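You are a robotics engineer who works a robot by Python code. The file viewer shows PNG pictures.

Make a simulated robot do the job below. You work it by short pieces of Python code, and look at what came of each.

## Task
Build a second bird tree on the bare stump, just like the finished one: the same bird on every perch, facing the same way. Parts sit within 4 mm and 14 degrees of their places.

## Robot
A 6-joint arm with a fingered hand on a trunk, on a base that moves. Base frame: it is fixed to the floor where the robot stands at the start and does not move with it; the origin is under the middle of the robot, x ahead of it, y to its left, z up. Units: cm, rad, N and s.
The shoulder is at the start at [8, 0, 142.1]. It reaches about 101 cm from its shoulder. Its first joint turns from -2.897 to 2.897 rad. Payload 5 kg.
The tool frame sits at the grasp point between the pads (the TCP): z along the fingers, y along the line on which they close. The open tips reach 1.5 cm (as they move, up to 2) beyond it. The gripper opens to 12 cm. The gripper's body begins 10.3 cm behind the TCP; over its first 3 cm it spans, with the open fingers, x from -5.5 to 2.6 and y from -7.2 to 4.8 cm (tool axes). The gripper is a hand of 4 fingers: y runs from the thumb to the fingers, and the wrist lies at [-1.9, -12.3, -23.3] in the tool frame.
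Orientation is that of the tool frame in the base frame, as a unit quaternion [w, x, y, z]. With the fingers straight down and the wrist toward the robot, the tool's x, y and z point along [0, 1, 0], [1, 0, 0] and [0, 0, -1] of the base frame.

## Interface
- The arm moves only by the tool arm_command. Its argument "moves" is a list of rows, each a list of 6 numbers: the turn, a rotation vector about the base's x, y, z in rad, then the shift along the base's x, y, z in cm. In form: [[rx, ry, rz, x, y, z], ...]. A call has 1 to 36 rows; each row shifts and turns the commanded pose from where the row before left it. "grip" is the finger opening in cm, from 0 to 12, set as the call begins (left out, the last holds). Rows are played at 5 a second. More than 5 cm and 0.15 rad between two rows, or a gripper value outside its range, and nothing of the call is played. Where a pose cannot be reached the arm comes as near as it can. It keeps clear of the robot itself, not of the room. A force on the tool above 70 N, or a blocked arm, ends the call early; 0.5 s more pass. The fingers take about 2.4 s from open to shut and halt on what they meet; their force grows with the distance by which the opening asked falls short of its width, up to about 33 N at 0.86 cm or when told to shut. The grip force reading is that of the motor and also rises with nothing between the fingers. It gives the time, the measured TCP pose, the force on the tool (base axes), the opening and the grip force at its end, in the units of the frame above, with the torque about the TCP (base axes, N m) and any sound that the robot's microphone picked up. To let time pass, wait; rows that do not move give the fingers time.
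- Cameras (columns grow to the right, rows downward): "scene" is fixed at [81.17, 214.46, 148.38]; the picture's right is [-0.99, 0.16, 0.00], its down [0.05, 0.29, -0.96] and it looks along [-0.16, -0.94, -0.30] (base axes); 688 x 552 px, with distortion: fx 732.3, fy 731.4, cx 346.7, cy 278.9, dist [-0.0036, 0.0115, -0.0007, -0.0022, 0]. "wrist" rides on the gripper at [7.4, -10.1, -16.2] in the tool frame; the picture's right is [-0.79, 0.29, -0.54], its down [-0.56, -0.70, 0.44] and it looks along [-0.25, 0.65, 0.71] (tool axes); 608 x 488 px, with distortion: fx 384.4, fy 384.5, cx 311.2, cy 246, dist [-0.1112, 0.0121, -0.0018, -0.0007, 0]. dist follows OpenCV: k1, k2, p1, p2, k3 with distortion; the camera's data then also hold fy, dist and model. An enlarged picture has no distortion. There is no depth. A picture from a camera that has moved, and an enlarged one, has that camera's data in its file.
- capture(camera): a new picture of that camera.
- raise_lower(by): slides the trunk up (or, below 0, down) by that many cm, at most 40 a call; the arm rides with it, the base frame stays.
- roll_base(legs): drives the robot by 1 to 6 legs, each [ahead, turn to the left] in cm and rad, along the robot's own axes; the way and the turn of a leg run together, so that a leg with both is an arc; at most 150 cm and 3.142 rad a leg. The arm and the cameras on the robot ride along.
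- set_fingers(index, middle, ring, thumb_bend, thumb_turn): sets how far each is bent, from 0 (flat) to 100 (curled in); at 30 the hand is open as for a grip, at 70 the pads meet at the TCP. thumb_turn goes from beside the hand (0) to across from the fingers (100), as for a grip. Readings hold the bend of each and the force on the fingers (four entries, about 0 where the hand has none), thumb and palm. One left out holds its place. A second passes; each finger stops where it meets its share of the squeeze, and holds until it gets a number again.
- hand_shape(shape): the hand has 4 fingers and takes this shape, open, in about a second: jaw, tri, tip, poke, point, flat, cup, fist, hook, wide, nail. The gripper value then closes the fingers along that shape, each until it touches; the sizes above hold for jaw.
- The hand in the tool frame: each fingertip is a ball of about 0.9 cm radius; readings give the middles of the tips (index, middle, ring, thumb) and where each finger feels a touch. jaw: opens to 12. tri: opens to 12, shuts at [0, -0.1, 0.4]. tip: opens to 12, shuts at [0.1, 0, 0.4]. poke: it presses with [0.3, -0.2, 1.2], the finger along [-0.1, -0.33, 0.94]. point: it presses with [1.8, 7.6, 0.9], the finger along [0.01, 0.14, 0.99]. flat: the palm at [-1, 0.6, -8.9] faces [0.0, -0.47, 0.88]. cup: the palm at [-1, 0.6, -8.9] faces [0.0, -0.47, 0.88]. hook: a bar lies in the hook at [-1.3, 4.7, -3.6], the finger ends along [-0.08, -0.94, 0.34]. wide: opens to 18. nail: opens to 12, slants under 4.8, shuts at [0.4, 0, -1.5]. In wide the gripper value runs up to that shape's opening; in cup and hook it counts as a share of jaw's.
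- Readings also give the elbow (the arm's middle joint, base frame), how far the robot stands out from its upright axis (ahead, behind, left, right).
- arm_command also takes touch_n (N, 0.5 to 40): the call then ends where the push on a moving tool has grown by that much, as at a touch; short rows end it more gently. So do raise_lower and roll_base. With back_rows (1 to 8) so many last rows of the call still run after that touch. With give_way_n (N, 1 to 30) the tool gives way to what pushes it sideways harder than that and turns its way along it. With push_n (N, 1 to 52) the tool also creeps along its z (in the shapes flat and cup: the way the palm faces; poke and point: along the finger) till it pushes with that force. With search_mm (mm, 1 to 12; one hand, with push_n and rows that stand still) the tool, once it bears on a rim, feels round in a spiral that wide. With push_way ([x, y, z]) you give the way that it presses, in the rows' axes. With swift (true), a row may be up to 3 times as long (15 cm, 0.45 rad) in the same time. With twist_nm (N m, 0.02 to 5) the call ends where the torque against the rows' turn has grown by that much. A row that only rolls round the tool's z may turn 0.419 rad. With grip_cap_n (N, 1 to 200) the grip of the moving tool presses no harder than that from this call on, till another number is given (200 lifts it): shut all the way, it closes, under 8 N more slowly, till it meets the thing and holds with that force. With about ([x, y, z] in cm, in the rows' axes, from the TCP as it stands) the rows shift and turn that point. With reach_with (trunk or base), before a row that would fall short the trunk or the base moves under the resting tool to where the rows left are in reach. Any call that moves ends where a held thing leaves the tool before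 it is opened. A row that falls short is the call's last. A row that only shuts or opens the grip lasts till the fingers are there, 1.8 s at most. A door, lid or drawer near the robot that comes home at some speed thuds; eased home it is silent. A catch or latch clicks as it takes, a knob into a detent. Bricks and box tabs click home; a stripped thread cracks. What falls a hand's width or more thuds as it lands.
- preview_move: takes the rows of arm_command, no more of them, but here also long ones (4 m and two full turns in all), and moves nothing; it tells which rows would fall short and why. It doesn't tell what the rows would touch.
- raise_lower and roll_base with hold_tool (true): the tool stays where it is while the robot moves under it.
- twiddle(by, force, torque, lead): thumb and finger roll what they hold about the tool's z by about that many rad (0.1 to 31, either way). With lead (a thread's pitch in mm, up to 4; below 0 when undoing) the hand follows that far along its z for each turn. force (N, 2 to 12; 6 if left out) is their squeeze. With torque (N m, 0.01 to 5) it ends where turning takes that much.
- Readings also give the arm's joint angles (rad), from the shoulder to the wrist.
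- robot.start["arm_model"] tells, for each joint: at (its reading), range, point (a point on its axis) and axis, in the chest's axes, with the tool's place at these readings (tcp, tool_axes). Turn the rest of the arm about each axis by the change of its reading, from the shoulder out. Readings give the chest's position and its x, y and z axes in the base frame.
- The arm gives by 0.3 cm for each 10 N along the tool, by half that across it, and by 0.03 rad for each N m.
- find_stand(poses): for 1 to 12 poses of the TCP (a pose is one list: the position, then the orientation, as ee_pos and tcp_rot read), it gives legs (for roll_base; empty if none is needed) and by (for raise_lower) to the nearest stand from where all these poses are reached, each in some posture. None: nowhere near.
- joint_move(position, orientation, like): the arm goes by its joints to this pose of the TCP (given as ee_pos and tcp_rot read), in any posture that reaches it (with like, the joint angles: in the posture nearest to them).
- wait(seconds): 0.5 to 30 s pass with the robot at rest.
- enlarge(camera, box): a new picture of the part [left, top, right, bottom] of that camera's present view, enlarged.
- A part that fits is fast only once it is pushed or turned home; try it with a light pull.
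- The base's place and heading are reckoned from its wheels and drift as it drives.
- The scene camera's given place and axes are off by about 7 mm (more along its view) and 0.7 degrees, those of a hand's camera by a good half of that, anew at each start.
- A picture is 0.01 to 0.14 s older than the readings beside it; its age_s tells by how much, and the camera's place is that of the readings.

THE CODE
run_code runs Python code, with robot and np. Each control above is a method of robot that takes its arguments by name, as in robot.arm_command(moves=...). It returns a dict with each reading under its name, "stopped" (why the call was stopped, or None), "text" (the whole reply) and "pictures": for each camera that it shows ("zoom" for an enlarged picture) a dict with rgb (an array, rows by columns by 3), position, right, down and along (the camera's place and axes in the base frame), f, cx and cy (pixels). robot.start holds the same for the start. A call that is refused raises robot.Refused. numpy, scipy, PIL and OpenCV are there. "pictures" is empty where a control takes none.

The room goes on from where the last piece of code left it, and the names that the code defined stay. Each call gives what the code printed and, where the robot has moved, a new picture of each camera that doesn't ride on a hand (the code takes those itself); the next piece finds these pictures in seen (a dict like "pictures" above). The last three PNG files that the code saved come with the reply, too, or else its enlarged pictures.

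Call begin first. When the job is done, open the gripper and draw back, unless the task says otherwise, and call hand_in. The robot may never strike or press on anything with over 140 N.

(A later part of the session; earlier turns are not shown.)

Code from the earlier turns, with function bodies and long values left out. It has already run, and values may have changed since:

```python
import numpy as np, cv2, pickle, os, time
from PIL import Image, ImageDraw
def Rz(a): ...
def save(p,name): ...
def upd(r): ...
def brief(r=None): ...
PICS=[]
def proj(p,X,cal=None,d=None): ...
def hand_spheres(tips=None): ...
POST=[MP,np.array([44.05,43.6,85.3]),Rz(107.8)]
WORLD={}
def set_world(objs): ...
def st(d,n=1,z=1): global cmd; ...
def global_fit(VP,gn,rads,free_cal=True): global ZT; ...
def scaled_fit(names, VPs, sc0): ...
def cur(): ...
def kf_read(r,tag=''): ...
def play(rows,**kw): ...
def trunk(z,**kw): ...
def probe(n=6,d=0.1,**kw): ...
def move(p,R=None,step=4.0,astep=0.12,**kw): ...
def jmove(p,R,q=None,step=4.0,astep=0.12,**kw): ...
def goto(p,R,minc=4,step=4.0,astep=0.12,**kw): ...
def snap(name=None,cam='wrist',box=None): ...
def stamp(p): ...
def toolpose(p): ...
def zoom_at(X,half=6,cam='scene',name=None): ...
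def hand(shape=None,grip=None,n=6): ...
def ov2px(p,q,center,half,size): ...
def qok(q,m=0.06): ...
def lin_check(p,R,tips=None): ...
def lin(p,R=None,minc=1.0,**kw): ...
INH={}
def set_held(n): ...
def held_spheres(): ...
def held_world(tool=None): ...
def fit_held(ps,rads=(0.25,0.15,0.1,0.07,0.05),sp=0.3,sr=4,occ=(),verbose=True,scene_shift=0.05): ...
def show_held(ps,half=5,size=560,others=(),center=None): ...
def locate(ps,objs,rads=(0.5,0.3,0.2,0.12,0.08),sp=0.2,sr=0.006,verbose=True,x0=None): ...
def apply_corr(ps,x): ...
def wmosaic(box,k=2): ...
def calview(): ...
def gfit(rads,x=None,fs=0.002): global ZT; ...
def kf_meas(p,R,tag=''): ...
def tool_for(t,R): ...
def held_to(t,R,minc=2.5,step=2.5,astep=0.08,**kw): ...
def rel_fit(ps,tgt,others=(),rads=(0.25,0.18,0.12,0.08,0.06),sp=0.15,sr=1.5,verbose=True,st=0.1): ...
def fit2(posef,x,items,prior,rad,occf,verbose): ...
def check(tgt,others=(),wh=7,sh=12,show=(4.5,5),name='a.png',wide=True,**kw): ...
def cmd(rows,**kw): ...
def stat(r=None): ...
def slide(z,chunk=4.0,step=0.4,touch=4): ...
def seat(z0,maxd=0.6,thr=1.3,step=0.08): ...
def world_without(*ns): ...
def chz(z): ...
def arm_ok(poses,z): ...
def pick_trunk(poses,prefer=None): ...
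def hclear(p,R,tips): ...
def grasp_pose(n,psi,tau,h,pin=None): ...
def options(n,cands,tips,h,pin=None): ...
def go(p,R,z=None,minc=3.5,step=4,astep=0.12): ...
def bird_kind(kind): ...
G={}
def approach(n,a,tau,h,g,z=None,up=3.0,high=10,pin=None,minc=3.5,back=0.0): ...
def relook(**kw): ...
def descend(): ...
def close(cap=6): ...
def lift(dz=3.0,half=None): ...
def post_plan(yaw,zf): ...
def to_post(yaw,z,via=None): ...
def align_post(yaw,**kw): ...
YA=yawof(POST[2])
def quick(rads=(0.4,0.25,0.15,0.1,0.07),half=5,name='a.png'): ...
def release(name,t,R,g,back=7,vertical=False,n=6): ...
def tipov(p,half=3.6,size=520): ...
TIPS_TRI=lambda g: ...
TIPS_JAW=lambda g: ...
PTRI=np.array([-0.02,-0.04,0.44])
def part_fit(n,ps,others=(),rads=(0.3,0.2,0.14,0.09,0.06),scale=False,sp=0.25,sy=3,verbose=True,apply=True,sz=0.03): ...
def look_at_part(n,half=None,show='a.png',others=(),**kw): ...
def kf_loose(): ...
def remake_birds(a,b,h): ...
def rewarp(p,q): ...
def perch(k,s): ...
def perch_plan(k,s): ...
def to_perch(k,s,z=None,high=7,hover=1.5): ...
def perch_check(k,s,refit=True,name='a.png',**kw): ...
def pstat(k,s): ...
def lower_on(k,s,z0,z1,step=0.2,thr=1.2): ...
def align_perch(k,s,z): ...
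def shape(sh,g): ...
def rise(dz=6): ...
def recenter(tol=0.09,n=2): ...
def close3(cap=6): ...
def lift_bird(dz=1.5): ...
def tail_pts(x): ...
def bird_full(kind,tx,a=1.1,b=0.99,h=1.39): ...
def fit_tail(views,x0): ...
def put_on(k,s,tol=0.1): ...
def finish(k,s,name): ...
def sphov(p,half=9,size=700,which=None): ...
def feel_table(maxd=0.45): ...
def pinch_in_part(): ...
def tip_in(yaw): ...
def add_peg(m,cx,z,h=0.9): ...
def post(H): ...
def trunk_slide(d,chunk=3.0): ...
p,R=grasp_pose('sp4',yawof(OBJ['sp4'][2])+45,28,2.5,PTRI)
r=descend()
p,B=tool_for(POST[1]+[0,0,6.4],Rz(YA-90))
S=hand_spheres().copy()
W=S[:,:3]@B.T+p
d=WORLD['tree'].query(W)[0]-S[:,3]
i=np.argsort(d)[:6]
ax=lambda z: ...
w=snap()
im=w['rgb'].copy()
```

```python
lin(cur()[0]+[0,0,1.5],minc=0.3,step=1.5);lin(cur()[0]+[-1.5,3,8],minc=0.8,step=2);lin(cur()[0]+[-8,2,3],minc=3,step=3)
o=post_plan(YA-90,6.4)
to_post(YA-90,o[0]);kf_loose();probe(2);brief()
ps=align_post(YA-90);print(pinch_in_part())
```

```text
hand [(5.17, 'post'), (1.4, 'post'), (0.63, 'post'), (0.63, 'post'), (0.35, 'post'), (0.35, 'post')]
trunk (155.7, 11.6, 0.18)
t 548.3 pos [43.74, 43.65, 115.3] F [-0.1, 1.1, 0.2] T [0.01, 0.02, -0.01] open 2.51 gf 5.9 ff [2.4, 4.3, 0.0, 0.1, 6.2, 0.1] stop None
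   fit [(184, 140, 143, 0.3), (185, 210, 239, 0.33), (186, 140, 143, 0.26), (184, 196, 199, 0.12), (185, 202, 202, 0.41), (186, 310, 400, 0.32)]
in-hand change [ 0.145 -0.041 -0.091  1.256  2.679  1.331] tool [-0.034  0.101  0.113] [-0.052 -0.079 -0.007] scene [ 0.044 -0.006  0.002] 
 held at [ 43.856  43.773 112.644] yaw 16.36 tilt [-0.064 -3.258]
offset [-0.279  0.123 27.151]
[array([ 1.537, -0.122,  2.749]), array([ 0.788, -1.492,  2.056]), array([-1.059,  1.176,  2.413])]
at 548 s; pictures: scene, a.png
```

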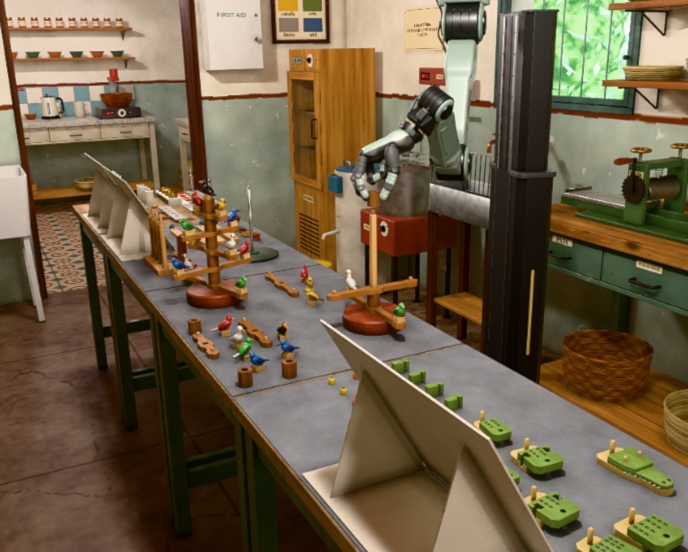

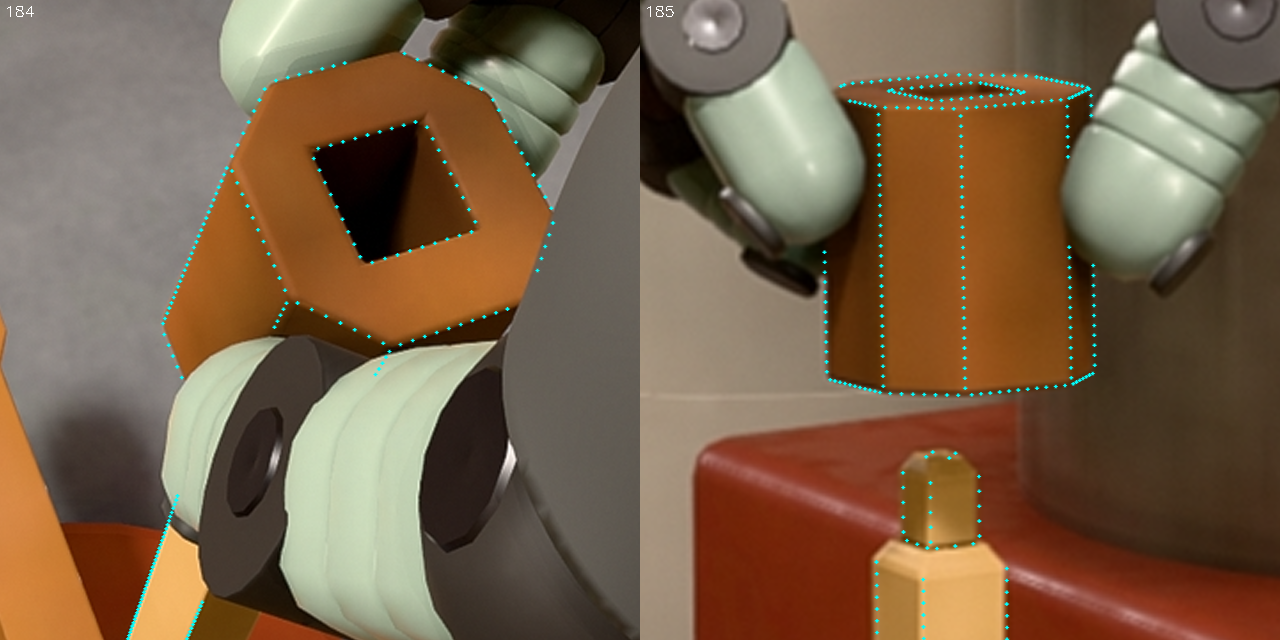

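```python
import os,glob,time
print(os.getcwd())
fs=sorted(glob.glob('/workdir/runs/start0/lib*.py'), key=lambda s:int(''.join(c for c in os.path.basename(s) if c.isdigit())))
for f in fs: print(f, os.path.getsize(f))
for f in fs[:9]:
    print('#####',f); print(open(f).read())
```

```text
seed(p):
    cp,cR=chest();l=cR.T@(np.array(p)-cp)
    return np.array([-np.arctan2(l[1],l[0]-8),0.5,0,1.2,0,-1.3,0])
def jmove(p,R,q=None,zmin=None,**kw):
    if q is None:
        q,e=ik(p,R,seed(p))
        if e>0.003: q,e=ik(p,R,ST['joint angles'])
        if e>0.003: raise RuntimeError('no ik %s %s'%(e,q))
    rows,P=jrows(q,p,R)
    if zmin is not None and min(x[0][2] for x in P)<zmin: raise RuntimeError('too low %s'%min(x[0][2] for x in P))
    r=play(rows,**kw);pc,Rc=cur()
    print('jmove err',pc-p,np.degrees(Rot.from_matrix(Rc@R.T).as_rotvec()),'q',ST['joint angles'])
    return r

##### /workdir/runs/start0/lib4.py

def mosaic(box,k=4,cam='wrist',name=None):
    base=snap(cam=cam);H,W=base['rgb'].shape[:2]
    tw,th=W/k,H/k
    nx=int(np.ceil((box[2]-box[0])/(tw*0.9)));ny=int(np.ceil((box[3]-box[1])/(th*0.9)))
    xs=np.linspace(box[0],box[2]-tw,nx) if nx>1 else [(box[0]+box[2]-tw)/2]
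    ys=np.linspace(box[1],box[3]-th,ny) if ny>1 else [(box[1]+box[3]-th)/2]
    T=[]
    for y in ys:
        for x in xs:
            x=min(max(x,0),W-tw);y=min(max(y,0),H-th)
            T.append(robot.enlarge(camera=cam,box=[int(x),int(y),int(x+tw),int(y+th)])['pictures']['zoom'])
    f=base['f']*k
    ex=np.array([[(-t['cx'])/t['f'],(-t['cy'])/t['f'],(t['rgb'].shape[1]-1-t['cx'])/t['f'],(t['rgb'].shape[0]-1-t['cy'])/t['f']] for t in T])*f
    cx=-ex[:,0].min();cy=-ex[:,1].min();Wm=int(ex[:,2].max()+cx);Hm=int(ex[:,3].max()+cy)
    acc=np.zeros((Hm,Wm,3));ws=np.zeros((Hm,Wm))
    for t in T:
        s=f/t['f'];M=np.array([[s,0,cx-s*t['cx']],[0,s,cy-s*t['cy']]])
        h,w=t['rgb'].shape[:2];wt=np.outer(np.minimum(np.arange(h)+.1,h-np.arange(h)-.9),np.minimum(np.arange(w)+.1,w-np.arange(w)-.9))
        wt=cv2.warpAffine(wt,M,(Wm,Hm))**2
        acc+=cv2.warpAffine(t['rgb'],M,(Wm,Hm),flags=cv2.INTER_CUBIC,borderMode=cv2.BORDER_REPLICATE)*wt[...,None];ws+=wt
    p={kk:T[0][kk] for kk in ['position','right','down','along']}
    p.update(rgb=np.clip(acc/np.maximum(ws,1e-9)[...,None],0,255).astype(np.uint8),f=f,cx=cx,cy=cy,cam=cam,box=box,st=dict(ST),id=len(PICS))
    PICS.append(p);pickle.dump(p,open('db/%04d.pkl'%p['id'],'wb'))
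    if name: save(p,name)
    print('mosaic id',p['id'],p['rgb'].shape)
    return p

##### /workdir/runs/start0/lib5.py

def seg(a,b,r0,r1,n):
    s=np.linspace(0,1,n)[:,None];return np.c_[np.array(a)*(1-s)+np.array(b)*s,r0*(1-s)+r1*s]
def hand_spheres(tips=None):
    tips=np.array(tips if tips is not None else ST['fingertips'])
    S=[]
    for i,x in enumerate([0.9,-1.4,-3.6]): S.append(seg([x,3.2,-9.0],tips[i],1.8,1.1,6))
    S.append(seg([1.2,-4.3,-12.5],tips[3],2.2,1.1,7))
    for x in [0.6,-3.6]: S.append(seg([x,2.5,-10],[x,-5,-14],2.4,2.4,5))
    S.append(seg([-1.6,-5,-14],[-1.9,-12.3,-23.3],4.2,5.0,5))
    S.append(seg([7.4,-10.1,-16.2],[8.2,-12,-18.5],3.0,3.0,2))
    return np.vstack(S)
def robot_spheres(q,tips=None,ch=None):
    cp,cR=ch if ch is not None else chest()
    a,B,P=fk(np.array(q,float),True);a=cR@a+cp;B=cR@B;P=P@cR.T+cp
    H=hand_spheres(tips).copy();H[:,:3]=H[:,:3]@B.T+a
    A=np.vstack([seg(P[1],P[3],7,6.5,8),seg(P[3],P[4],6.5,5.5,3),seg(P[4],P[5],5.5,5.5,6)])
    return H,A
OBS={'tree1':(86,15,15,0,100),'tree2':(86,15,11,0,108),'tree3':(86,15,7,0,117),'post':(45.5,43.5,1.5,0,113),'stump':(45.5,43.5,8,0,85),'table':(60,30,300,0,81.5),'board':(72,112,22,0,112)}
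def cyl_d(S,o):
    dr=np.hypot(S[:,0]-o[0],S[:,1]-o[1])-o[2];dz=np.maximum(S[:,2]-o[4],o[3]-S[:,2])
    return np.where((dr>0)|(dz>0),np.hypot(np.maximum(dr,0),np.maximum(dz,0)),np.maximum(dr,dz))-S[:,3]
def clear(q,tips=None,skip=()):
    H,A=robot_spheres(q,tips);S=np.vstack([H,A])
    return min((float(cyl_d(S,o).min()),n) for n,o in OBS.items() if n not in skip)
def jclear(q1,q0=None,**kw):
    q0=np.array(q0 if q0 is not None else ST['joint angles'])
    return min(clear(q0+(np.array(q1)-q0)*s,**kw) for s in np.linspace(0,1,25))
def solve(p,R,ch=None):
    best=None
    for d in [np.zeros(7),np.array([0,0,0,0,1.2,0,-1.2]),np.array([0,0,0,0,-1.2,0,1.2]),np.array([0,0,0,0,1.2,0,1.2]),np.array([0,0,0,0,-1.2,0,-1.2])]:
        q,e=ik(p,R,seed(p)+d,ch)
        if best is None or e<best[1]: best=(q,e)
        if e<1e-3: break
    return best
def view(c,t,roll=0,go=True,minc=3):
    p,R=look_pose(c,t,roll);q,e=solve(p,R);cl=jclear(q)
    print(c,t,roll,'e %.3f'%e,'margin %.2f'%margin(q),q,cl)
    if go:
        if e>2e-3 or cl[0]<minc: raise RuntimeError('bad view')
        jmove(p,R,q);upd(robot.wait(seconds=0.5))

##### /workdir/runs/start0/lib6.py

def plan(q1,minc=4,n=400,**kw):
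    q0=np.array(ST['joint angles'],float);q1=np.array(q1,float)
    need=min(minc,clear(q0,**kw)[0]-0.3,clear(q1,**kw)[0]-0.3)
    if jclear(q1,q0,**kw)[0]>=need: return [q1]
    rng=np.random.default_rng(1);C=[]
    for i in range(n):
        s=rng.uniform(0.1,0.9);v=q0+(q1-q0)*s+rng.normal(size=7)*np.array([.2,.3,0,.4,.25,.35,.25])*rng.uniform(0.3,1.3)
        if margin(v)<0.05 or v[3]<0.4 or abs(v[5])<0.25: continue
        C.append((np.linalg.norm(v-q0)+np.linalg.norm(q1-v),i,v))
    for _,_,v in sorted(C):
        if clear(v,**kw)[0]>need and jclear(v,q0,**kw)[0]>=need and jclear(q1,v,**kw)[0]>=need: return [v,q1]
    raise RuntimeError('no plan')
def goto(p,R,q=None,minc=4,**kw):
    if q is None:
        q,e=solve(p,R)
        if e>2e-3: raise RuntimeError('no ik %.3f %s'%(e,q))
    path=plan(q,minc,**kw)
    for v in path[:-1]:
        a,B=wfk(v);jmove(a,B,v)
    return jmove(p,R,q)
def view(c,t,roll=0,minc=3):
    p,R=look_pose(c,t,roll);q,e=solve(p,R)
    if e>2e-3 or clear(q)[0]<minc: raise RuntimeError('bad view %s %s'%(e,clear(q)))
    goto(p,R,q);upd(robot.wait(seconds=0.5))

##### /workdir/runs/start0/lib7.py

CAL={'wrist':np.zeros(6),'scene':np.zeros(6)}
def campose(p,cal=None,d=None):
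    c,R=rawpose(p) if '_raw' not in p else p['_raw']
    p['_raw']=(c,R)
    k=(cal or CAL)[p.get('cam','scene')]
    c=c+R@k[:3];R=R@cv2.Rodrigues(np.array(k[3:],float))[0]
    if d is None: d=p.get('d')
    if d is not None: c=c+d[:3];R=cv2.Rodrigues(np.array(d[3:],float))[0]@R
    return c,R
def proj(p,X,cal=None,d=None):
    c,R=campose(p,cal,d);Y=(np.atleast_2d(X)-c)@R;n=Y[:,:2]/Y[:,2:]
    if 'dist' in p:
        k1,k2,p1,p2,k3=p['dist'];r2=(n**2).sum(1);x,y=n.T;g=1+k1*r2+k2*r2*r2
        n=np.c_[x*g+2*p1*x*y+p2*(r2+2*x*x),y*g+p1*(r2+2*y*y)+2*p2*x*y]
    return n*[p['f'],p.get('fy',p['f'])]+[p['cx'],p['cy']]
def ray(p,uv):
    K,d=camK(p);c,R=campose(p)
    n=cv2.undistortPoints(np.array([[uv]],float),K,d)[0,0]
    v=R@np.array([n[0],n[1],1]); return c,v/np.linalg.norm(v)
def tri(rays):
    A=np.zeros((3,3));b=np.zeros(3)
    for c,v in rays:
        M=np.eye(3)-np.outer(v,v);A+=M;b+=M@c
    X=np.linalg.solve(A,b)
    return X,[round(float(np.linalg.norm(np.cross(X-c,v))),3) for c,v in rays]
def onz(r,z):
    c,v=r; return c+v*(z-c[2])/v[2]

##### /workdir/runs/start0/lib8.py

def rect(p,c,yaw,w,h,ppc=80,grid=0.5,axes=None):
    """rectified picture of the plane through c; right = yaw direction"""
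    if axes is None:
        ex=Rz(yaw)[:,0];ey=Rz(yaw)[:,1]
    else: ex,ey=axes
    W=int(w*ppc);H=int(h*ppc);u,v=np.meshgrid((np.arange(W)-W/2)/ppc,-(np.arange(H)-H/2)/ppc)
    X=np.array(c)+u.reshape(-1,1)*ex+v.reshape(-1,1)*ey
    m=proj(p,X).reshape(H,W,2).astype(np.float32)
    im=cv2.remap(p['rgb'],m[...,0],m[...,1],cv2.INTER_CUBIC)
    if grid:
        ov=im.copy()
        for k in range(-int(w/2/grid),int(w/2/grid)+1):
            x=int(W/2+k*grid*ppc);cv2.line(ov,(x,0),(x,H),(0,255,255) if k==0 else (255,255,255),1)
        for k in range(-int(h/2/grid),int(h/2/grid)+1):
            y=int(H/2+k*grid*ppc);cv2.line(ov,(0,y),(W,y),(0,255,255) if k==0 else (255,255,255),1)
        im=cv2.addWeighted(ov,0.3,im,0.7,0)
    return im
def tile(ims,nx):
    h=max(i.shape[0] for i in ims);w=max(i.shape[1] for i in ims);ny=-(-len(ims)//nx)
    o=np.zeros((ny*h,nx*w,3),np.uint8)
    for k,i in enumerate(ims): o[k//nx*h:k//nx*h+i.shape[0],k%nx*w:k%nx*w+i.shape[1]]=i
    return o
at 548 s; pictures: none, as the robot has not moved
```

```python
txt=''
for f in fs: txt+='##### '+os.path.basename(f)+'\n'+open(f).read()+'\n'
print(len(txt))
lines=txt.split('\n');chunks=[];c=''
for l in lines:
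    if len(c)+len(l)>13000: chunks.append(c);c=''
    c+=l+'\n'
chunks.append(c)
for i,c in enumerate(chunks): open('/workdir/runs/start0/all%d.txt'%i,'w').write(c)
print(len(chunks))
```

```text
49823
4
at 548 s; pictures: none, as the robot has not moved
```

View /workdir/runs/start0/all0.txt

```text
     1	##### lib0.py
     2	
     3	import numpy as np, cv2, pickle, os, time
     4	from PIL import Image, ImageDraw
     5	from scipy.spatial.transform import Rotation as Rot
     6	np.set_printoptions(precision=3, suppress=True, linewidth=160)
     7	def q2R(q): return Rot.from_quat([q[1],q[2],q[3],q[0]]).as_matrix()
     8	def R2q(R):
     9	    x,y,z,w=Rot.from_matrix(R).as_quat(); return [float(w),float(x),float(y),float(z)]
    10	def rv(v): return Rot.from_rotvec(v).as_matrix()
    11	def Rz(a): return rv([0,0,np.radians(a)])
    12	def Ry(a): return rv([0,np.radians(a),0])
    13	def Rx(a): return rv([np.radians(a),0,0])
    14	def ortho(R):
    15	    u,s,vt=np.linalg.svd(R); return u@vt
    16	def save(p,name):
    17	    Image.fromarray(p['rgb'] if isinstance(p,dict) else p).save(name)
    18	def camK(p):
    19	    K=np.array([[p['f'],0,p['cx']],[0,p.get('fy',p['f']),p['cy']],[0,0,1.]])
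    20	    return K,np.array(p.get('dist',np.zeros(5)),float)
    21	def rawpose(p):
    22	    return np.array(p['position'],float), ortho(np.array([p['right'],p['down'],p['along']],float).T)
    23	
    24	##### lib1.py
    25	
    26	from scipy.optimize import least_squares
    27	AM=robot.start['arm_model']
    28	_at=np.array(AM['at']);_rg=np.array(AM['range']);_pt=np.array(AM['point']);_ax=np.array(AM['axis'])
    29	_tcp=np.array(AM['tcp']);_tR=ortho(np.array(AM['tool_axes']).T)
    30	JI=[0,1,3,4,5,6]
    31	def fk(q,pts=False):
    32	    R=np.eye(3);t=np.zeros(3);P=[]
    33	    for i in range(7):
    34	        P.append(R@_pt[i]+t)
    35	        if i==2: continue
    36	        Ri=cv2.Rodrigues(_ax[i]/np.linalg.norm(_ax[i])*(q[i]-_at[i]))[0]
    37	        t=R@(_pt[i]-Ri@_pt[i])+t;R=R@Ri
    38	    if pts: return R@_tcp+t,R@_tR,np.array(P)
    39	    return R@_tcp+t,R@_tR
    40	ST={}
    41	def upd(r):
    42	    if 'ee_pos' in r:
    43	        ST.update({k:v for k,v in r.items() if k!='pictures'})
    44	    return r
    45	def cur(): return np.array(ST['ee_pos'],float), q2R(ST['tcp_rot'])
    46	def chest(): return np.array(ST['chest position'],float), ortho(np.array(ST['chest axes'],float).T)
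    47	def ik(p,R,q0,ch=None):
    48	    cp,cR=ch if ch is not None else chest()
    49	    pl=cR.T@(np.array(p)-cp);Rl=cR.T@R
    50	    q0=np.array(q0,float)
    51	    def f(x):
    52	        q=np.zeros(7);q[JI]=x
    53	        a,B=fk(q);return np.r_[(a-pl)/20,Rot.from_matrix(B@Rl.T).as_rotvec()]
    54	    lo=_rg[JI,0];hi=_rg[JI,1]
    55	    s=least_squares(f,np.clip(q0[JI],lo+1e-3,hi-1e-3),bounds=(lo,hi),max_nfev=60)
    56	    q=np.zeros(7);q[JI]=s.x
    57	    return q,np.linalg.norm(s.fun)
    58	def margin(q): return float(np.min(np.minimum(q[JI]-_rg[JI,0],_rg[JI,1]-q[JI])))
    59	def rows_to(p,R,step=4.0,astep=0.12,frm=None):
    60	    p0,R0=frm if frm is not None else cur()
    61	    d=np.array(p,float)-p0;w=Rot.from_matrix(R@R0.T).as_rotvec()
    62	    n=int(max(1,np.ceil(np.linalg.norm(d)/step),np.ceil(np.linalg.norm(w)/astep)))
    63	    return [[float(v) for v in np.r_[w/n,d/n]] for _ in range(n)]
    64	def brief(r=None):
    65	    r=r or ST
    66	    print('t',r.get('t'),'pos',r.get('ee_pos'),'F',r.get('contact_force'),'T',r.get('torque'),'open',r.get('opening'),'gf',r.get('grasp_force'),'ff',r.get('finger forces'),'stop',r.get('stopped'))
    67	PICS=[]
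    68	def snap(name=None,cam='wrist',box=None):
    69	    if box is None: p=robot.capture(camera=cam)['pictures'][cam]
    70	    else: p=robot.enlarge(camera=cam,box=[int(b) for b in box])['pictures']['zoom']
    71	    p=dict(p);p['cam']=cam;p['box']=box;p['st']=dict(ST);p['id']=len(PICS);PICS.append(p)
    72	    os.makedirs('db',exist_ok=True);pickle.dump(p,open('db/%04d.pkl'%p['id'],'wb'))
    73	    if name: save(p,name)
    74	    return p
    75	
    76	##### lib2.py
    77	
    78	RTC0=ortho(np.array([[-0.79,0.289,-0.541],[-0.559,-0.702,0.44],[-0.253,0.65,0.717]]).T)
    79	PTC0=np.array([7.394,-10.15,-16.18])
    80	RD=np.array([[0,1,0],[1,0,0],[0,0,-1.]]).T
    81	def look_pose(c,target,roll=0):
    82	    """tool pose for camera at c looking at target; roll about the view axis, 0: wrist toward the robot"""
    83	    c=np.array(c,float);a=np.array(target,float)-c;a/=np.linalg.norm(a)
    84	    sh=chest()[0]+chest()[1]@np.array([8,0,0]);h=np.degrees(np.arctan2(c[1]-sh[1],c[0]-sh[0]))
    85	    R0=Rz(h)@RD;a0=R0@RTC0[:,2]
    86	    ax=np.cross(a0,a);s=np.linalg.norm(ax);R=rv(ax/max(s,1e-9)*np.arctan2(s,a0@a))@R0
    87	    R=rv(a*np.radians(roll))@R
    88	    return c-R@PTC0,R
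    89	def path_ik(p,R,frm=None,q0=None,ch=None):
    90	    p0,R0=frm if frm is not None else cur();q=np.array(q0 if q0 is not None else ST['joint angles'])
    91	    out=[]
    92	    for row in rows_to(p,R,frm=(p0,R0)):
    93	        p0=p0+row[3:];R0=rv(row[:3])@R0
    94	        q,e=ik(p0,R0,q,ch);out.append((q,e,p0,R0))
    95	    return out
    96	def move(p,R=None,step=4.0,astep=0.12,check=True,**kw):
    97	    if R is None: R=cur()[1]
    98	    rows=rows_to(p,R,step,astep)
    99	    if check:
   100	        pv=robot.preview_move(moves=rows[:36]) if len(rows)<=36 else robot.preview_move(moves=rows_to(p,R,1000,10))
   101	        if 'would fall short' in pv and pv['would fall short'] and 'none' not in str(pv['would fall short'])[:8].lower():
   102	            raise RuntimeError(pv['text'])
   103	    for i in range(0,len(rows),36):
   104	        r=upd(robot.arm_command(moves=rows[i:i+36],**kw))
   105	        if r['stopped']: print('STOPPED',r['stopped']);break
   106	    return r
   107	
   108	##### lib3.py
   109	
   110	def wfk(q,pts=False):
   111	    cp,cR=chest();o=fk(np.array(q,float),pts)
   112	    if pts: return cR@o[0]+cp,cR@o[1],o[2]@cR.T+cp
   113	    return cR@o[0]+cp,cR@o[1]
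   114	def jrows(q1,p1=None,R1=None,step=4.0,astep=0.12):
   115	    q0=np.array(ST['joint angles'],float);q1=np.array(q1,float)
   116	    pc,Rc=cur();a0,B0=wfk(q0);a1,B1=wfk(q1)
   117	    if p1 is None: p1,R1=a1,B1
   118	    dp0=pc-a0;dp1=np.array(p1)-a1;dw0=Rot.from_matrix(Rc@B0.T).as_rotvec();dw1=Rot.from_matrix(R1@B1.T).as_rotvec()
   119	    n=1
   120	    while True:
   121	        P=[]
   122	        for s in np.linspace(0,1,n+1):
   123	            a,B=wfk(q0+(q1-q0)*s);P.append((a+dp0*(1-s)+dp1*s,rv(dw0*(1-s)+dw1*s)@B))
   124	        rows=[np.r_[Rot.from_matrix(P[i+1][1]@P[i][1].T).as_rotvec(),P[i+1][0]-P[i][0]] for i in range(n)]
   125	        m=max(max(np.linalg.norm(r[:3])/astep,np.linalg.norm(r[3:])/step) for r in rows)
   126	        if m<=1: break
   127	        n=max(n+1,int(n*m*0.9))
   128	    return [[float(v) for v in r] for r in rows],P
   129	def play(rows,**kw):
   130	    for i in range(0,len(rows),36):
   131	        r=upd(robot.arm_command(moves=rows[i:i+36],**kw))
   132	        if r['stopped']: print('STOPPED',r['stopped']);break
   133	    return r
   134	def seed(p):
   135	    cp,cR=chest();l=cR.T@(np.array(p)-cp)
   136	    return np.array([-np.arctan2(l[1],l[0]-8),0.5,0,1.2,0,-1.3,0])
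   137	def jmove(p,R,q=None,zmin=None,**kw):
   138	    if q is None:
   139	        q,e=ik(p,R,seed(p))
   140	        if e>0.003: q,e=ik(p,R,ST['joint angles'])
   141	        if e>0.003: raise RuntimeError('no ik %s %s'%(e,q))
   142	    rows,P=jrows(q,p,R)
   143	    if zmin is not None and min(x[0][2] for x in P)<zmin: raise RuntimeError('too low %s'%min(x[0][2] for x in P))
   144	    r=play(rows,**kw);pc,Rc=cur()
   145	    print('jmove err',pc-p,np.degrees(Rot.from_matrix(Rc@R.T).as_rotvec()),'q',ST['joint angles'])
   146	    return r
   147	
   148	##### lib4.py
   149	
   150	def mosaic(box,k=4,cam='wrist',name=None):
   151	    base=snap(cam=cam);H,W=base['rgb'].shape[:2]
   152	    tw,th=W/k,H/k
   153	    nx=int(np.ceil((box[2]-box[0])/(tw*0.9)));ny=int(np.ceil((box[3]-box[1])/(th*0.9)))
   154	    xs=np.linspace(box[0],box[2]-tw,nx) if nx>1 else [(box[0]+box[2]-tw)/2]
   155	    ys=np.linspace(box[1],box[3]-th,ny) if ny>1 else [(box[1]+box[3]-th)/2]
   156	    T=[]
   157	    for y in ys:
   158	        for x in xs:
   159	            x=min(max(x,0),W-tw);y=min(max(y,0),H-th)
   160	            T.append(robot.enlarge(camera=cam,box=[int(x),int(y),int(x+tw),int(y+th)])['pictures']['zoom'])
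   161	    f=base['f']*k
   162	    ex=np.array([[(-t['cx'])/t['f'],(-t['cy'])/t['f'],(t['rgb'].shape[1]-1-t['cx'])/t['f'],(t['rgb'].shape[0]-1-t['cy'])/t['f']] for t in T])*f
   163	    cx=-ex[:,0].min();cy=-ex[:,1].min();Wm=int(ex[:,2].max()+cx);Hm=int(ex[:,3].max()+cy)
   164	    acc=np.zeros((Hm,Wm,3));ws=np.zeros((Hm,Wm))
   165	    for t in T:
   166	        s=f/t['f'];M=np.array([[s,0,cx-s*t['cx']],[0,s,cy-s*t['cy']]])
   167	        h,w=t['rgb'].shape[:2];wt=np.outer(np.minimum(np.arange(h)+.1,h-np.arange(h)-.9),np.minimum(np.arange(w)+.1,w-np.arange(w)-.9))
   168	        wt=cv2.warpAffine(wt,M,(Wm,Hm))**2
   169	        acc+=cv2.warpAffine(t['rgb'],M,(Wm,Hm),flags=cv2.INTER_CUBIC,borderMode=cv2.BORDER_REPLICATE)*wt[...,None];ws+=wt
   170	    p={kk:T[0][kk] for kk in ['position','right','down','along']}
   171	    p.update(rgb=np.clip(acc/np.maximum(ws,1e-9)[...,None],0,255).astype(np.uint8),f=f,cx=cx,cy=cy,cam=cam,box=box,st=dict(ST),id=len(PICS))
   172	    PICS.append(p);pickle.dump(p,open('db/%04d.pkl'%p['id'],'wb'))
   173	    if name: save(p,name)
   174	    print('mosaic id',p['id'],p['rgb'].shape)
   175	    return p
   176	
   177	##### lib5.py
   178	
   179	def seg(a,b,r0,r1,n):
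   180	    s=np.linspace(0,1,n)[:,None];return np.c_[np.array(a)*(1-s)+np.array(b)*s,r0*(1-s)+r1*s]
   181	def hand_spheres(tips=None):
   182	    tips=np.array(tips if tips is not None else ST['fingertips'])
   183	    S=[]
   184	    for i,x in enumerate([0.9,-1.4,-3.6]): S.append(seg([x,3.2,-9.0],tips[i],1.8,1.1,6))
   185	    S.append(seg([1.2,-4.3,-12.5],tips[3],2.2,1.1,7))
   186	    for x in [0.6,-3.6]: S.append(seg([x,2.5,-10],[x,-5,-14],2.4,2.4,5))
   187	    S.append(seg([-1.6,-5,-14],[-1.9,-12.3,-23.3],4.2,5.0,5))
   188	    S.append(seg([7.4,-10.1,-16.2],[8.2,-12,-18.5],3.0,3.0,2))
   189	    return np.vstack(S)
   190	def robot_spheres(q,tips=None,ch=None):
   191	    cp,cR=ch if ch is not None else chest()
   192	    a,B,P=fk(np.array(q,float),True);a=cR@a+cp;B=cR@B;P=P@cR.T+cp
   193	    H=hand_spheres(tips).copy();H[:,:3]=H[:,:3]@B.T+a
   194	    A=np.vstack([seg(P[1],P[3],7,6.5,8),seg(P[3],P[4],6.5,5.5,3),seg(P[4],P[5],5.5,5.5,6)])
   195	    return H,A
   196	OBS={'tree1':(86,15,15,0,100),'tree2':(86,15,11,0,108),'tree3':(86,15,7,0,117),'post':(45.5,43.5,1.5,0,113),'stump':(45.5,43.5,8,0,85),'table':(60,30,300,0,81.5),'board':(72,112,22,0,112)}
   197	def cyl_d(S,o):
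   198	    dr=np.hypot(S[:,0]-o[0],S[:,1]-o[1])-o[2];dz=np.maximum(S[:,2]-o[4],o[3]-S[:,2])
   199	    return np.where((dr>0)|(dz>0),np.hypot(np.maximum(dr,0),np.maximum(dz,0)),np.maximum(dr,dz))-S[:,3]
   200	def clear(q,tips=None,skip=()):
   201	    H,A=robot_spheres(q,tips);S=np.vstack([H,A])
   202	    return min((float(cyl_d(S,o).min()),n) for n,o in OBS.items() if n not in skip)
   203	def jclear(q1,q0=None,**kw):
   204	    q0=np.array(q0 if q0 is not None else ST['joint angles'])
   205	    return min(clear(q0+(np.array(q1)-q0)*s,**kw) for s in np.linspace(0,1,25))
   206	def solve(p,R,ch=None):
   207	    best=None
   208	    for d in [np.zeros(7),np.array([0,0,0,0,1.2,0,-1.2]),np.array([0,0,0,0,-1.2,0,1.2]),np.array([0,0,0,0,1.2,0,1.2]),np.array([0,0,0,0,-1.2,0,-1.2])]:
   209	        q,e=ik(p,R,seed(p)+d,ch)
   210	        if best is None or e<best[1]: best=(q,e)
   211	        if e<1e-3: break
   212	    return best
   213	def view(c,t,roll=0,go=True,minc=3):
   214	    p,R=look_pose(c,t,roll);q,e=solve(p,R);cl=jclear(q)
   215	    print(c,t,roll,'e %.3f'%e,'margin %.2f'%margin(q),q,cl)
   216	    if go:
   217	        if e>2e-3 or cl[0]<minc: raise RuntimeError('bad view')
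   218	        jmove(p,R,q);upd(robot.wait(seconds=0.5))
   219	
   220	##### lib6.py
   221	
   222	def plan(q1,minc=4,n=400,**kw):
   223	    q0=np.array(ST['joint angles'],float);q1=np.array(q1,float)
   224	    need=min(minc,clear(q0,**kw)[0]-0.3,clear(q1,**kw)[0]-0.3)
   225	    if jclear(q1,q0,**kw)[0]>=need: return [q1]
   226	    rng=np.random.default_rng(1);C=[]
   227	    for i in range(n):
   228	        s=rng.uniform(0.1,0.9);v=q0+(q1-q0)*s+rng.normal(size=7)*np.array([.2,.3,0,.4,.25,.35,.25])*rng.uniform(0.3,1.3)
   229	        if margin(v)<0.05 or v[3]<0.4 or abs(v[5])<0.25: continue
   230	        C.append((np.linalg.norm(v-q0)+np.linalg.norm(q1-v),i,v))
   231	    for _,_,v in sorted(C):
   232	        if clear(v,**kw)[0]>need and jclear(v,q0,**kw)[0]>=need and jclear(q1,v,**kw)[0]>=need: return [v,q1]
   233	    raise RuntimeError('no plan')
   234	def goto(p,R,q=None,minc=4,**kw):
   235	    if q is None:
   236	        q,e=solve(p,R)
   237	        if e>2e-3: raise RuntimeError('no ik %.3f %s'%(e,q))
   238	    path=plan(q,minc,**kw)
   239	    for v in path[:-1]:
   240	        a,B=wfk(v);jmove(a,B,v)
   241	    return jmove(p,R,q)
   242	def view(c,t,roll=0,minc=3):
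   243	    p,R=look_pose(c,t,roll);q,e=solve(p,R)
   244	    if e>2e-3 or clear(q)[0]<minc: raise RuntimeError('bad view %s %s'%(e,clear(q)))
   245	    goto(p,R,q);upd(robot.wait(seconds=0.5))
   246	
   247	##### lib7.py
   248	
   249	CAL={'wrist':np.zeros(6),'scene':np.zeros(6)}
   250	def campose(p,cal=None,d=None):
   251	    c,R=rawpose(p) if '_raw' not in p else p['_raw']
   252	    p['_raw']=(c,R)
   253	    k=(cal or CAL)[p.get('cam','scene')]
   254	    c=c+R@k[:3];R=R@cv2.Rodrigues(np.array(k[3:],float))[0]
   255	    if d is None: d=p.get('d')
   256	    if d is not None: c=c+d[:3];R=cv2.Rodrigues(np.array(d[3:],float))[0]@R
   257	    return c,R
   258	def proj(p,X,cal=None,d=None):
   259	    c,R=campose(p,cal,d);Y=(np.atleast_2d(X)-c)@R;n=Y[:,:2]/Y[:,2:]
   260	    if 'dist' in p:
   261	        k1,k2,p1,p2,k3=p['dist'];r2=(n**2).sum(1);x,y=n.T;g=1+k1*r2+k2*r2*r2
   262	        n=np.c_[x*g+2*p1*x*y+p2*(r2+2*x*x),y*g+p1*(r2+2*y*y)+2*p2*x*y]
   263	    return n*[p['f'],p.get('fy',p['f'])]+[p['cx'],p['cy']]
   264	def ray(p,uv):
   265	    K,d=camK(p);c,R=campose(p)
   266	    n=cv2.undistortPoints(np.array([[uv]],float),K,d)[0,0]
   267	    v=R@np.array([n[0],n[1],1]); return c,v/np.linalg.norm(v)
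   268	def tri(rays):
   269	    A=np.zeros((3,3));b=np.zeros(3)
   270	    for c,v in rays:
   271	        M=np.eye(3)-np.outer(v,v);A+=M;b+=M@c
   272	    X=np.linalg.solve(A,b)
   273	    return X,[round(float(np.linalg.norm(np.cross(X-c,v))),3) for c,v in rays]
   274	def onz(r,z):
   275	    c,v=r; return c+v*(z-c[2])/v[2]
   276	
   277	##### lib8.py
   278	
   279	def rect(p,c,yaw,w,h,ppc=80,grid=0.5,axes=None):
   280	    """rectified picture of the plane through c; right = yaw direction"""
   281	    if axes is None:
   282	        ex=Rz(yaw)[:,0];ey=Rz(yaw)[:,1]
   283	    else: ex,ey=axes
   284	
```

View /workdir/runs/start0/all1.txt

```text
     1	    W=int(w*ppc);H=int(h*ppc);u,v=np.meshgrid((np.arange(W)-W/2)/ppc,-(np.arange(H)-H/2)/ppc)
     2	    X=np.array(c)+u.reshape(-1,1)*ex+v.reshape(-1,1)*ey
     3	    m=proj(p,X).reshape(H,W,2).astype(np.float32)
     4	    im=cv2.remap(p['rgb'],m[...,0],m[...,1],cv2.INTER_CUBIC)
     5	    if grid:
     6	        ov=im.copy()
     7	        for k in range(-int(w/2/grid),int(w/2/grid)+1):
     8	            x=int(W/2+k*grid*ppc);cv2.line(ov,(x,0),(x,H),(0,255,255) if k==0 else (255,255,255),1)
     9	        for k in range(-int(h/2/grid),int(h/2/grid)+1):
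    10	            y=int(H/2+k*grid*ppc);cv2.line(ov,(0,y),(W,y),(0,255,255) if k==0 else (255,255,255),1)
    11	        im=cv2.addWeighted(ov,0.3,im,0.7,0)
    12	    return im
    13	def tile(ims,nx):
    14	    h=max(i.shape[0] for i in ims);w=max(i.shape[1] for i in ims);ny=-(-len(ims)//nx)
    15	    o=np.zeros((ny*h,nx*w,3),np.uint8)
    16	    for k,i in enumerate(ims): o[k//nx*h:k//nx*h+i.shape[0],k%nx*w:k%nx*w+i.shape[1]]=i
    17	    return o
    18	
    19	##### lib9.py
    20	
    21	from scipy.ndimage import map_coordinates, gaussian_filter
    22	class Model:
    23	    def __init__(s): s.T=[];s.E=[];s.S=[]
    24	    def quad(s,a,b,c,d): s.T+= [[a,b,c],[a,c,d]]
    25	    def loft(s,o0,z0,o1,z1,vert=True,e0=True,e1=True):
    26	        A=[np.array([*p,z0],float) for p in o0];B=[np.array([*p,z1],float) for p in o1];n=len(A)
    27	        for i in range(n):
    28	            j=(i+1)%n;s.quad(A[i],A[j],B[j],B[i])
    29	            if vert: s.E.append([A[i],B[i]])
    30	            if e0: s.E.append([A[i],A[j]])
    31	            if e1: s.E.append([B[i],B[j]])
    32	    def cap(s,o,z):
    33	        A=[np.array([*p,z],float) for p in o]
    34	        for i in range(1,len(A)-1): s.T.append([A[0],A[i],A[i+1]])
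    35	    def done(s,ds=0.12):
    36	        s.T=np.array(s.T);P=[];D=[]
    37	        for a,b in s.E:
    38	            L=np.linalg.norm(b-a);n=max(1,int((L-0.15)/ds))
    39	            for t in (np.linspace(0.09/L,1-0.09/L,n) if n>1 else [0.5]): P.append(a+(b-a)*t);D.append((b-a)/L)
    40	        s.P=np.array(P);s.D=np.array(D);s.S=np.array(s.S).reshape(-1,4);return s
    41	def sq(h,cx=0,cy=0,hy=None):
    42	    hy=hy or h;return [(cx+h,cy+hy),(cx-h,cy+hy),(cx-h,cy-hy),(cx+h,cy-hy)]
    43	def add_peg(m,cx,z,h=0.9):
    44	    m.loft(sq(.35,cx),z,sq(.35,cx),z+h-.18,e1=False);m.loft(sq(.35,cx),z+h-.18,sq(.17,cx),z+h,False,False,False);m.cap(sq(.17,cx),z+h)
    45	def ringcap(m,half,z):
    46	    # half: outline points with y>=0 from +x to -x; leaves the hole open
    47	    xs=sorted(set([p[0] for p in half]+[-.65,.65]));hx=[p[0] for p in half][::-1];hy=[p[1] for p in half][::-1]
    48	    for a,b in zip(xs[:-1],xs[1:]):
    49	        ya,yb=np.interp([a,b],hx,hy);y0=.65 if (a>=-.651 and b<=.651) else 0
    50	        for sg in (1,-1): m.quad(*[np.array([x,sg*y,z]) for x,y in [(a,y0),(b,y0),(b,yb),(a,ya)]])
    51	BH=1.3;SH=3.6
    52	def branch(L):
    53	    m=Model();h=[(L+1.9,.4),(L+.92,1.29),(L-.92,1.29),(L-1.52,.9),(2.56,.9),(1.44,1.6)]
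    54	    half=h+[(-x,y) for x,y in h[::-1]];o=half+[(x,-y) for x,y in half[::-1]]
    55	    m.loft(o,0,o,BH);m.loft(sq(.65),0,sq(.65),BH,False,False);ringcap(m,half,BH);ringcap(m,half,0)
    56	    add_peg(m,L,BH);add_peg(m,-L,BH);return m.done(0.2)
    57	def spacer():
    58	    m=Model();half=[(1.5,.75),(.75,1.5),(-.75,1.5),(-1.5,.75)];o=half+[(x,-y) for x,y in half[::-1]]
    59	    m.loft(o,0,o,SH);m.loft(sq(.65),0,sq(.65),SH,False,False);ringcap(m,half,SH);ringcap(m,half,0);return m.done()
    60	def bird(a=1.08,b=1.08,h=1.35):
    61	    m=Model();o=sq(a,hy=b);m.loft(o,0,o,h);m.cap(o,h);m.cap(o,0)
    62	    m.S=[[-1.0,0,2.0,.95],[-.4,0,2.35,1.22],[.4,0,2.8,1.05],[.8,0,4.0,.75],[-2.2,0,1.7,.5],[-3,0,1.5,.5],[-1,.6,2.1,.7],[-1,-.6,2.1,.7]]
    63	    return m.done(0.1)
    64	def post(H):
    65	    m=Model();m.loft(sq(.6),0,sq(.6),H-.22,e1=False);m.loft(sq(.6),H-.22,sq(.38),H,False,False,False);m.cap(sq(.38),H);add_peg(m,0,H,1.0);return m.done(0.15)
    66	def hit_tris(c,P,T):
    67	    if len(T)==0 or len(P)==0: return np.zeros(len(P),bool)
    68	    d=P-c;L=np.linalg.norm(d,axis=1);d=d/L[:,None];e1=T[:,1]-T[:,0];e2=T[:,2]-T[:,0];s=c-T[:,0]
    69	    n=np.cross(e1,e2);det=-d@n.T;det=np.where(np.abs(det)<1e-12,1e-12,det)
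    70	    u=d@np.cross(e2,s).T/det;v=d@np.cross(s,e1).T/det;t=(s*n).sum(1)[None]/det
    71	    return ((u>-1e-6)&(v>-1e-6)&(u+v<1+1e-6)&(t>0)&(t<L[:,None]-0.03)).any(1)
    72	def hit_sph(c,P,S):
    73	    if len(S)==0: return np.zeros(len(P),bool)
    74	    d=P-c;L=np.linalg.norm(d,axis=1);d=d/L[:,None];o=S[:,:3]-c;t=np.clip(d@o.T,0,L[:,None])
    75	    return ((o**2).sum(1)[None]-2*t*(d@o.T)+t*t<S[:,3]**2).any(1)
    76	def finger_spheres(tips=None,aside=None,pad=0.0):
    77	    tips=np.array(tips if tips is not None else ST['fingertips'],float);S=[]
    78	    def chain(P,r): 
    79	        for a,b,r0,r1 in zip(P[:-1],P[1:],r[:-1],r[1:]): S.append(seg(a,b,r0,r1,max(2,int(np.linalg.norm(np.array(a)-b)/0.5)+1)))
    80	    for i,x in enumerate([0.85,-1.3,-3.4]):
    81	        t=tips[i];K=np.array([x,3.6,-9.2 if i<2 else -9.0])
    82	        if t[2]<-3: 
    83	            chain([K,np.array([x,3.4,-3.5]),np.array([x,.15,-3.6]),t],[1.3,1.05,.95,.9])
    84	        else:
    85	            w=t-K;w/=np.linalg.norm(w);n=np.array([0,w[2],-w[1]]);L=np.linalg.norm(t-K);bow=np.sqrt(max(10.6**2-L*L,0))
    86	            chain([K,K+w*L*.55+n*bow*.36,K+w*L*.86+n*bow*.2,t],[1.35,1.05,.95,.9])
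    87	    t=tips[3];K=np.array([0.6,-3.9,-11.2]);w=t-K;L=np.linalg.norm(w);w/=L;n=-np.array([0,w[2],-w[1]])
    88	    chain([K,K+w*L*.2+n*.5,K+w*L*.48+n*1.7,K+w*L*.81+n*1.1,t],[1.5,1.9,1.25,1.08,.92])
    89	    for x in [1.0,-1.5,-4.0]: S.append(seg([x,2.0,-10.0],[x,-5.5,-14],1.9,2.0,9))
    90	    S=np.vstack(S);S[:,3]+=pad;return S
    91	def toolpose(p):
    92	    return np.array(p['st']['ee_pos'],float),q2R(p['st']['tcp_rot'])
    93	def hand_occ(p,pad=0.1):
    94	    a,B=toolpose(p);S=finger_spheres(p['st']['fingertips'],pad=pad);S[:,:3]=S[:,:3]@B.T+a;return S
    95	def vis_pts(p,m,t,R,occ=(),hand=True):
    96	    c,_=campose(p);cl=R.T@(c-t);v=~hit_tris(cl,m.P,m.T)&~hit_sph(cl,m.P,m.S);W=m.P@R.T+t
    97	    if hand: v&=~hit_sph(c,W,hand_occ(p))
    98	    for mo,to,Ro in occ:
    99	        if mo is m and np.allclose(to,t): continue
   100	        c2=Ro.T@(c-to);P2=(W-to)@Ro;i=np.where(v)[0];v[i]&=~hit_tris(c2,P2[i],mo.T)&~hit_sph(c2,P2[i],mo.S)
   101	    uv=proj(p,W);H,Wd=p['rgb'].shape[:2];v&=(uv[:,0]>8)&(uv[:,0]<Wd-8)&(uv[:,1]>8)&(uv[:,1]<H-8)
   102	    return v
   103	_GI={}
   104	def gimg(p):
   105	    if p['id'] not in _GI:
   106	        if len(_GI)>25: _GI.pop(next(iter(_GI)))
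   107	        _GI[p['id']]=cv2.GaussianBlur(np.sqrt(p['rgb'].astype(np.float32)+8)*16,(0,0),0.7)
   108	    return _GI[p['id']]
   109	def edge_match(p,W,D,rad):
   110	    uv=proj(p,W);tg=proj(p,W+D*0.01)-uv;ln=np.linalg.norm(tg,axis=1);tg/=np.maximum(ln,1e-9)[:,None];n=np.c_[-tg[:,1],tg[:,0]]
   111	    ppc=p['f']/np.linalg.norm(W.mean(0)-campose(p)[0]);r=max(rad*ppc,1.5);s=np.arange(-r-1.5,r+1.51,0.25);G=gimg(p);pr=0
   112	    for a in (-1.2,0,1.2):
   113	        X=(uv[:,None]+n[:,None]*s[None,:,None]+a*tg[:,None]).astype(np.float32)
   114	        pr=pr+cv2.remap(G,X[...,0],X[...,1],cv2.INTER_CUBIC)/3
   115	    g=np.linalg.norm(pr[:,4:]-pr[:,:-4],axis=2);s=s[2:-2]
   116	    pk=np.zeros_like(g,bool);pk[:,1:-1]=(g[:,1:-1]>=g[:,:-2])&(g[:,1:-1]>g[:,2:])
   117	    sc=np.where(pk,np.sqrt(g)*np.exp(-0.5*(s/(0.8*r))**2),0);k=sc.argmax(1);i=np.arange(len(k));gm=g[i,k]
   118	    ok=(sc[i,k]>0)&(gm>5)&(ln>0.002*ppc)
   119	    k=np.clip(k,1,g.shape[1]-2);a,b,c=g[i,k-1],g[i,k],g[i,k+1];off=np.clip(0.5*(a-c)/np.minimum(a-2*b+c,-1e-6),-1,1)*0.25
   120	    return uv+n*(s[k]+off)[:,None],n,ok,np.clip(gm/20,0.3,1)
   121	def fit(posef,x0,items,prior=None,rads=(0.25,0.15,0.1,0.07,0.06),occ=(),hand=True,verbose=True):
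   122	    """posef(x,k)->(t,R) of item k=(picture,model)"""
   123	    x=np.array(x0,float)
   124	    for rad in rads:
   125	        M=[]
   126	        for k,(p,m) in enumerate(items):
   127	            t,R=posef(x,k);v=vis_pts(p,m,t,R,occ,hand)
   128	            if v.sum()<4: continue
   129	            q,n,ok,w=edge_match(p,m.P[v]@R.T+t,m.D[v]@R.T,rad);M.append((k,p,m.P[v][ok],q[ok],n[ok],w[ok],v.sum()))
   130	        def f(x,parts=False):
   131	            o=[]
   132	            for k,p,P,q,n,w,_ in M:
   133	                t,R=posef(x,k);o.append(((proj(p,P@R.T+t)-q)*n).sum(1)*(1 if parts else w))
   134	            if parts: return o
   135	            o=np.concatenate(o);o=np.sign(o)*np.sqrt(2*np.log1p(0.5*(o/0.8)**2))*0.8
   136	            return np.r_[o,prior(x)] if prior else o
   137	        s=least_squares(f,x,x_scale='jac',max_nfev=15);x=s.x
   138	    if verbose: print('   fit',[(m[1]['id'],len(r),int(m[6]),round(float(np.median(np.abs(r))),2) if len(r) else None) for m,r in zip(M,f(x,True))])
   139	    return x
   140	def overlay(p,objs,center=None,half=3,size=480,occ=(),hand=True):
   141	    if center is None: center=objs[0][1]
   142	    uv=proj(p,center)[0];hw=half*p['f']/((np.array(center)-campose(p)[0])@campose(p)[1][:,2]);k=size/2/hw
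   143	    M=np.array([[k,0,size/2-k*uv[0]],[0,k,size/2-k*uv[1]]]);im=cv2.warpAffine(p['rgb'],M,(size,size),flags=cv2.INTER_CUBIC)
   144	    for m,t,R in objs:
   145	        v=vis_pts(p,m,t,R,occ,hand)
   146	        for q in (proj(p,m.P[v]@R.T+t)-uv)*k+size/2: cv2.circle(im,(int(round(q[0]*4)),int(round(q[1]*4))),5,(0,255,255),-1,cv2.LINE_AA,2)
   147	    cv2.putText(im,str(p['id']),(4,16),0,0.5,(255,255,255),1)
   148	    return im
   149	
   150	##### lib10.py
   151	
   152	from scipy.spatial import cKDTree
   153	_W0=_pt[5].copy();_wt=_tR.T@(_W0-_tcp);_sh=_pt[1].copy()
   154	_axn=np.array([a/np.linalg.norm(a) if np.linalg.norm(a)>0 else a for a in _ax])
   155	def _rod(a,t): return cv2.Rodrigues(a*t)[0]
   156	_az0=np.arctan2(_W0[1]-_sh[1],_W0[0]-_sh[0]);_er=np.array([np.cos(_az0),np.sin(_az0),0])
   157	_e=np.array([(_pt[3]-_sh)@_er,(_pt[3]-_sh)[2]]);_w=np.array([(_W0-_pt[3])@_er,(_W0-_pt[3])[2]])
   158	_L1=np.linalg.norm(_e);_L2=np.linalg.norm(_w);_a1=np.arctan2(_e[1],_e[0]);_a2=np.arctan2(_w[1],_w[0])-_a1
   159	def _ang(a,u,v):
   160	    u=u-a*(a@u);v=v-a*(a@v);return np.arctan2(a@np.cross(u,v),u@v)
   161	def wrap(a): return (a+np.pi)%(2*np.pi)-np.pi
   162	def aik(p,R,ch=None,sgn=-1):
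   163	    cp,cR=ch if ch is not None else chest()
   164	    pl=cR.T@(np.array(p)-cp);Rl=cR.T@R;W=pl+Rl@_wt-_sh
   165	    r=np.hypot(W[0],W[1]);D=np.hypot(r,W[2]);c=(D*D-_L1**2-_L2**2)/(2*_L1*_L2)
   166	    if abs(c)>1: return None
   167	    b=np.arccos(c);a=np.arctan2(W[2],r)-np.arctan2(_L2*np.sin(b),_L1+_L2*np.cos(b))
   168	    q=_at.copy();q[0]=wrap(_at[0]-(np.arctan2(W[1],W[0])-_az0));q[1]=_at[1]+a-_a1;q[3]=_at[3]+b-_a2
   169	    Rp=_rod(_axn[0],q[0]-_at[0])@_rod(_axn[1],q[1]-_at[1])@_rod(_axn[3],q[3]-_at[3])
   170	    M=Rp.T@Rl@_tR.T;a5,a6,a7=_axn[4:7];v=M@a7
   171	    q[5]=sgn*np.arccos(np.clip(a5@v,-1,1));u=_rod(a6,q[5]-_at[5])@a7
   172	    q[4]=wrap(_at[4]+_ang(a5,u,v));M2=(_rod(a5,q[4]-_at[4])@_rod(a6,q[5]-_at[5])).T@M
   173	    q[6]=wrap(_at[6]+_ang(a7,a6,M2@a6));return q
   174	def qok(q,m=0.06):
   175	    return q is not None and margin(q)>m and q[3]>0.42 and abs(q[5])>0.2 and q[1]>-0.12
   176	def GR(psi,tau,roll=0):
   177	    """tool axes: +x toward azimuth psi, raised by tau; z leans toward psi"""
   178	    e=Rz(psi)[:,0];up=np.array([0,0,1.]);t=np.radians(tau)
   179	    x=e*np.cos(t)+up*np.sin(t);z=e*np.sin(t)-up*np.cos(t);R=np.array([x,np.cross(z,x),z]).T
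   180	    return rv(e*np.radians(roll))@R
   181	def cloud(m,kind=None):
   182	    if getattr(m,'C',None) is None:
   183	        C=[m.P];rng=np.random.default_rng(0)
   184	        A=np.linalg.norm(np.cross(m.T[:,1]-m.T[:,0],m.T[:,2]-m.T[:,0]),axis=1)/2
   185	        for T,a in zip(m.T,A):
   186	            w=rng.dirichlet([1,1,1],int(a*6)+1);C.append(w@T)
   187	        S=list(m.S)
   188	        if len(S): S+=[[.8,0,5.1,.7],[1.8,0,4.1,.45],[2.6,0,4.1,.35],[3.4,0,4.1,.25],[2.3,0,5.1,.3],[-3.4,0,1.45,.45]]
   189	        for s in S:
   190	            d=rng.normal(size=(int(60*s[3]**2)+12,3));d/=np.linalg.norm(d,axis=1)[:,None];C.append(s[:3]+d*s[3])
   191	        m.C=np.vstack(C)
   192	    return m.C
   193	def scene_tree(objs):
   194	    return cKDTree(np.vstack([cloud(m)@R.T+t for m,t,R in objs]))
   195	TIPS_TIP=lambda g:[[0.2,g/2+0.85,0.52],[-1.12,-0.4,-5.5],[-3.3,-0.8,-6.5],[-0.05,-g/2-0.92,0.38]]
   196	TIPS_FNG=lambda g:[[0.62,g/2+0.85,0.48],[-1.49,4.24,0.53],[-3.53,4.2,0.0],[0.1,-g/2-0.92,0.36]]
   197	_BODY=np.vstack([seg([-1.6,-6,-14.5],[-1.9,-12.3,-23.3],4.0,4.8,5),seg([7.4,-10.1,-16.2],[8.2,-12,-18.5],2.8,2.8,2),seg([7.4,-11,-17.5],[0,-9,-18],1.8,1.8,4)])
   198	_HC={}
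   199	def hand_spheres(tips=None):
   200	    tips=np.round(np.array(tips if tips is not None else ST['fingertips'],float),1);k=tips.tobytes()
   201	    if k not in _HC: _HC[k]=np.vstack([finger_spheres(tips),_BODY])
   202	    return _HC[k]
   203	def arm_spheres(q,ch=None):
   204	    cp,cR=ch if ch is not None else chest();P=fk(q,True)[2]@cR.T+cp
   205	    return np.vstack([seg(P[1],P[3],6.5,6,10),seg(P[3],P[4],6,5.2,4),seg(P[4],P[5],5.2,5.2,9)])
   206	def sph_clear(S,tree=None,skip=('post','stump','table')):
   207	    d=min((float(cyl_d(S,o).min()),n) for n,o in OBS.items() if n not in skip)
   208	    if tree is not None: d=min(d,(float((tree.query(S[:,:3])[0]-S[:,3]).min()),'parts'))
   209	    return d
   210	def hand_clear(p,R,tips,tree):
   211	    S=hand_spheres(tips).copy();S[:,:3]=S[:,:3]@R.T+p;return sph_clear(S,tree)
   212	
   213	##### lib11.py
   214	
   215	WORLD={}
   216	def set_world(objs): WORLD['tree']=scene_tree(objs)
   217	HELD={'S':None}
   218	def clear(q,tips=None,skip=(),ch=None):
   219	    cp,cR=ch if ch is not None else chest();q=np.array(q,float);a,B=fk(q);a=cR@a+cp;B=cR@B
   220	    H=hand_spheres(tips).copy()
   221	    if HELD['S'] is not None: H=np.vstack([H,HELD['S']])
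   222	    H[:,:3]=H[:,:3]@B.T+a
   223	    return sph_clear(np.vstack([H,arm_spheres(q,(cp,cR))]),WORLD['tree'],skip=('post',))
   224	def solve(p,R,ch=None):
   225	    q=aik(p,R,ch)
   226	    if not qok(q,0.04): raise RuntimeError('no ik %s'%q)
   227	    return q,0.0
   228	def perr(p,R):
   229	    pc,Rc=cur();return pc-p,np.degrees(Rot.from_matrix(Rc@R.T).as_rotvec())
   230	def settle(p,R,tol=0.04,atol=0.15,n=4,quiet=False,**kw):
   231	
```

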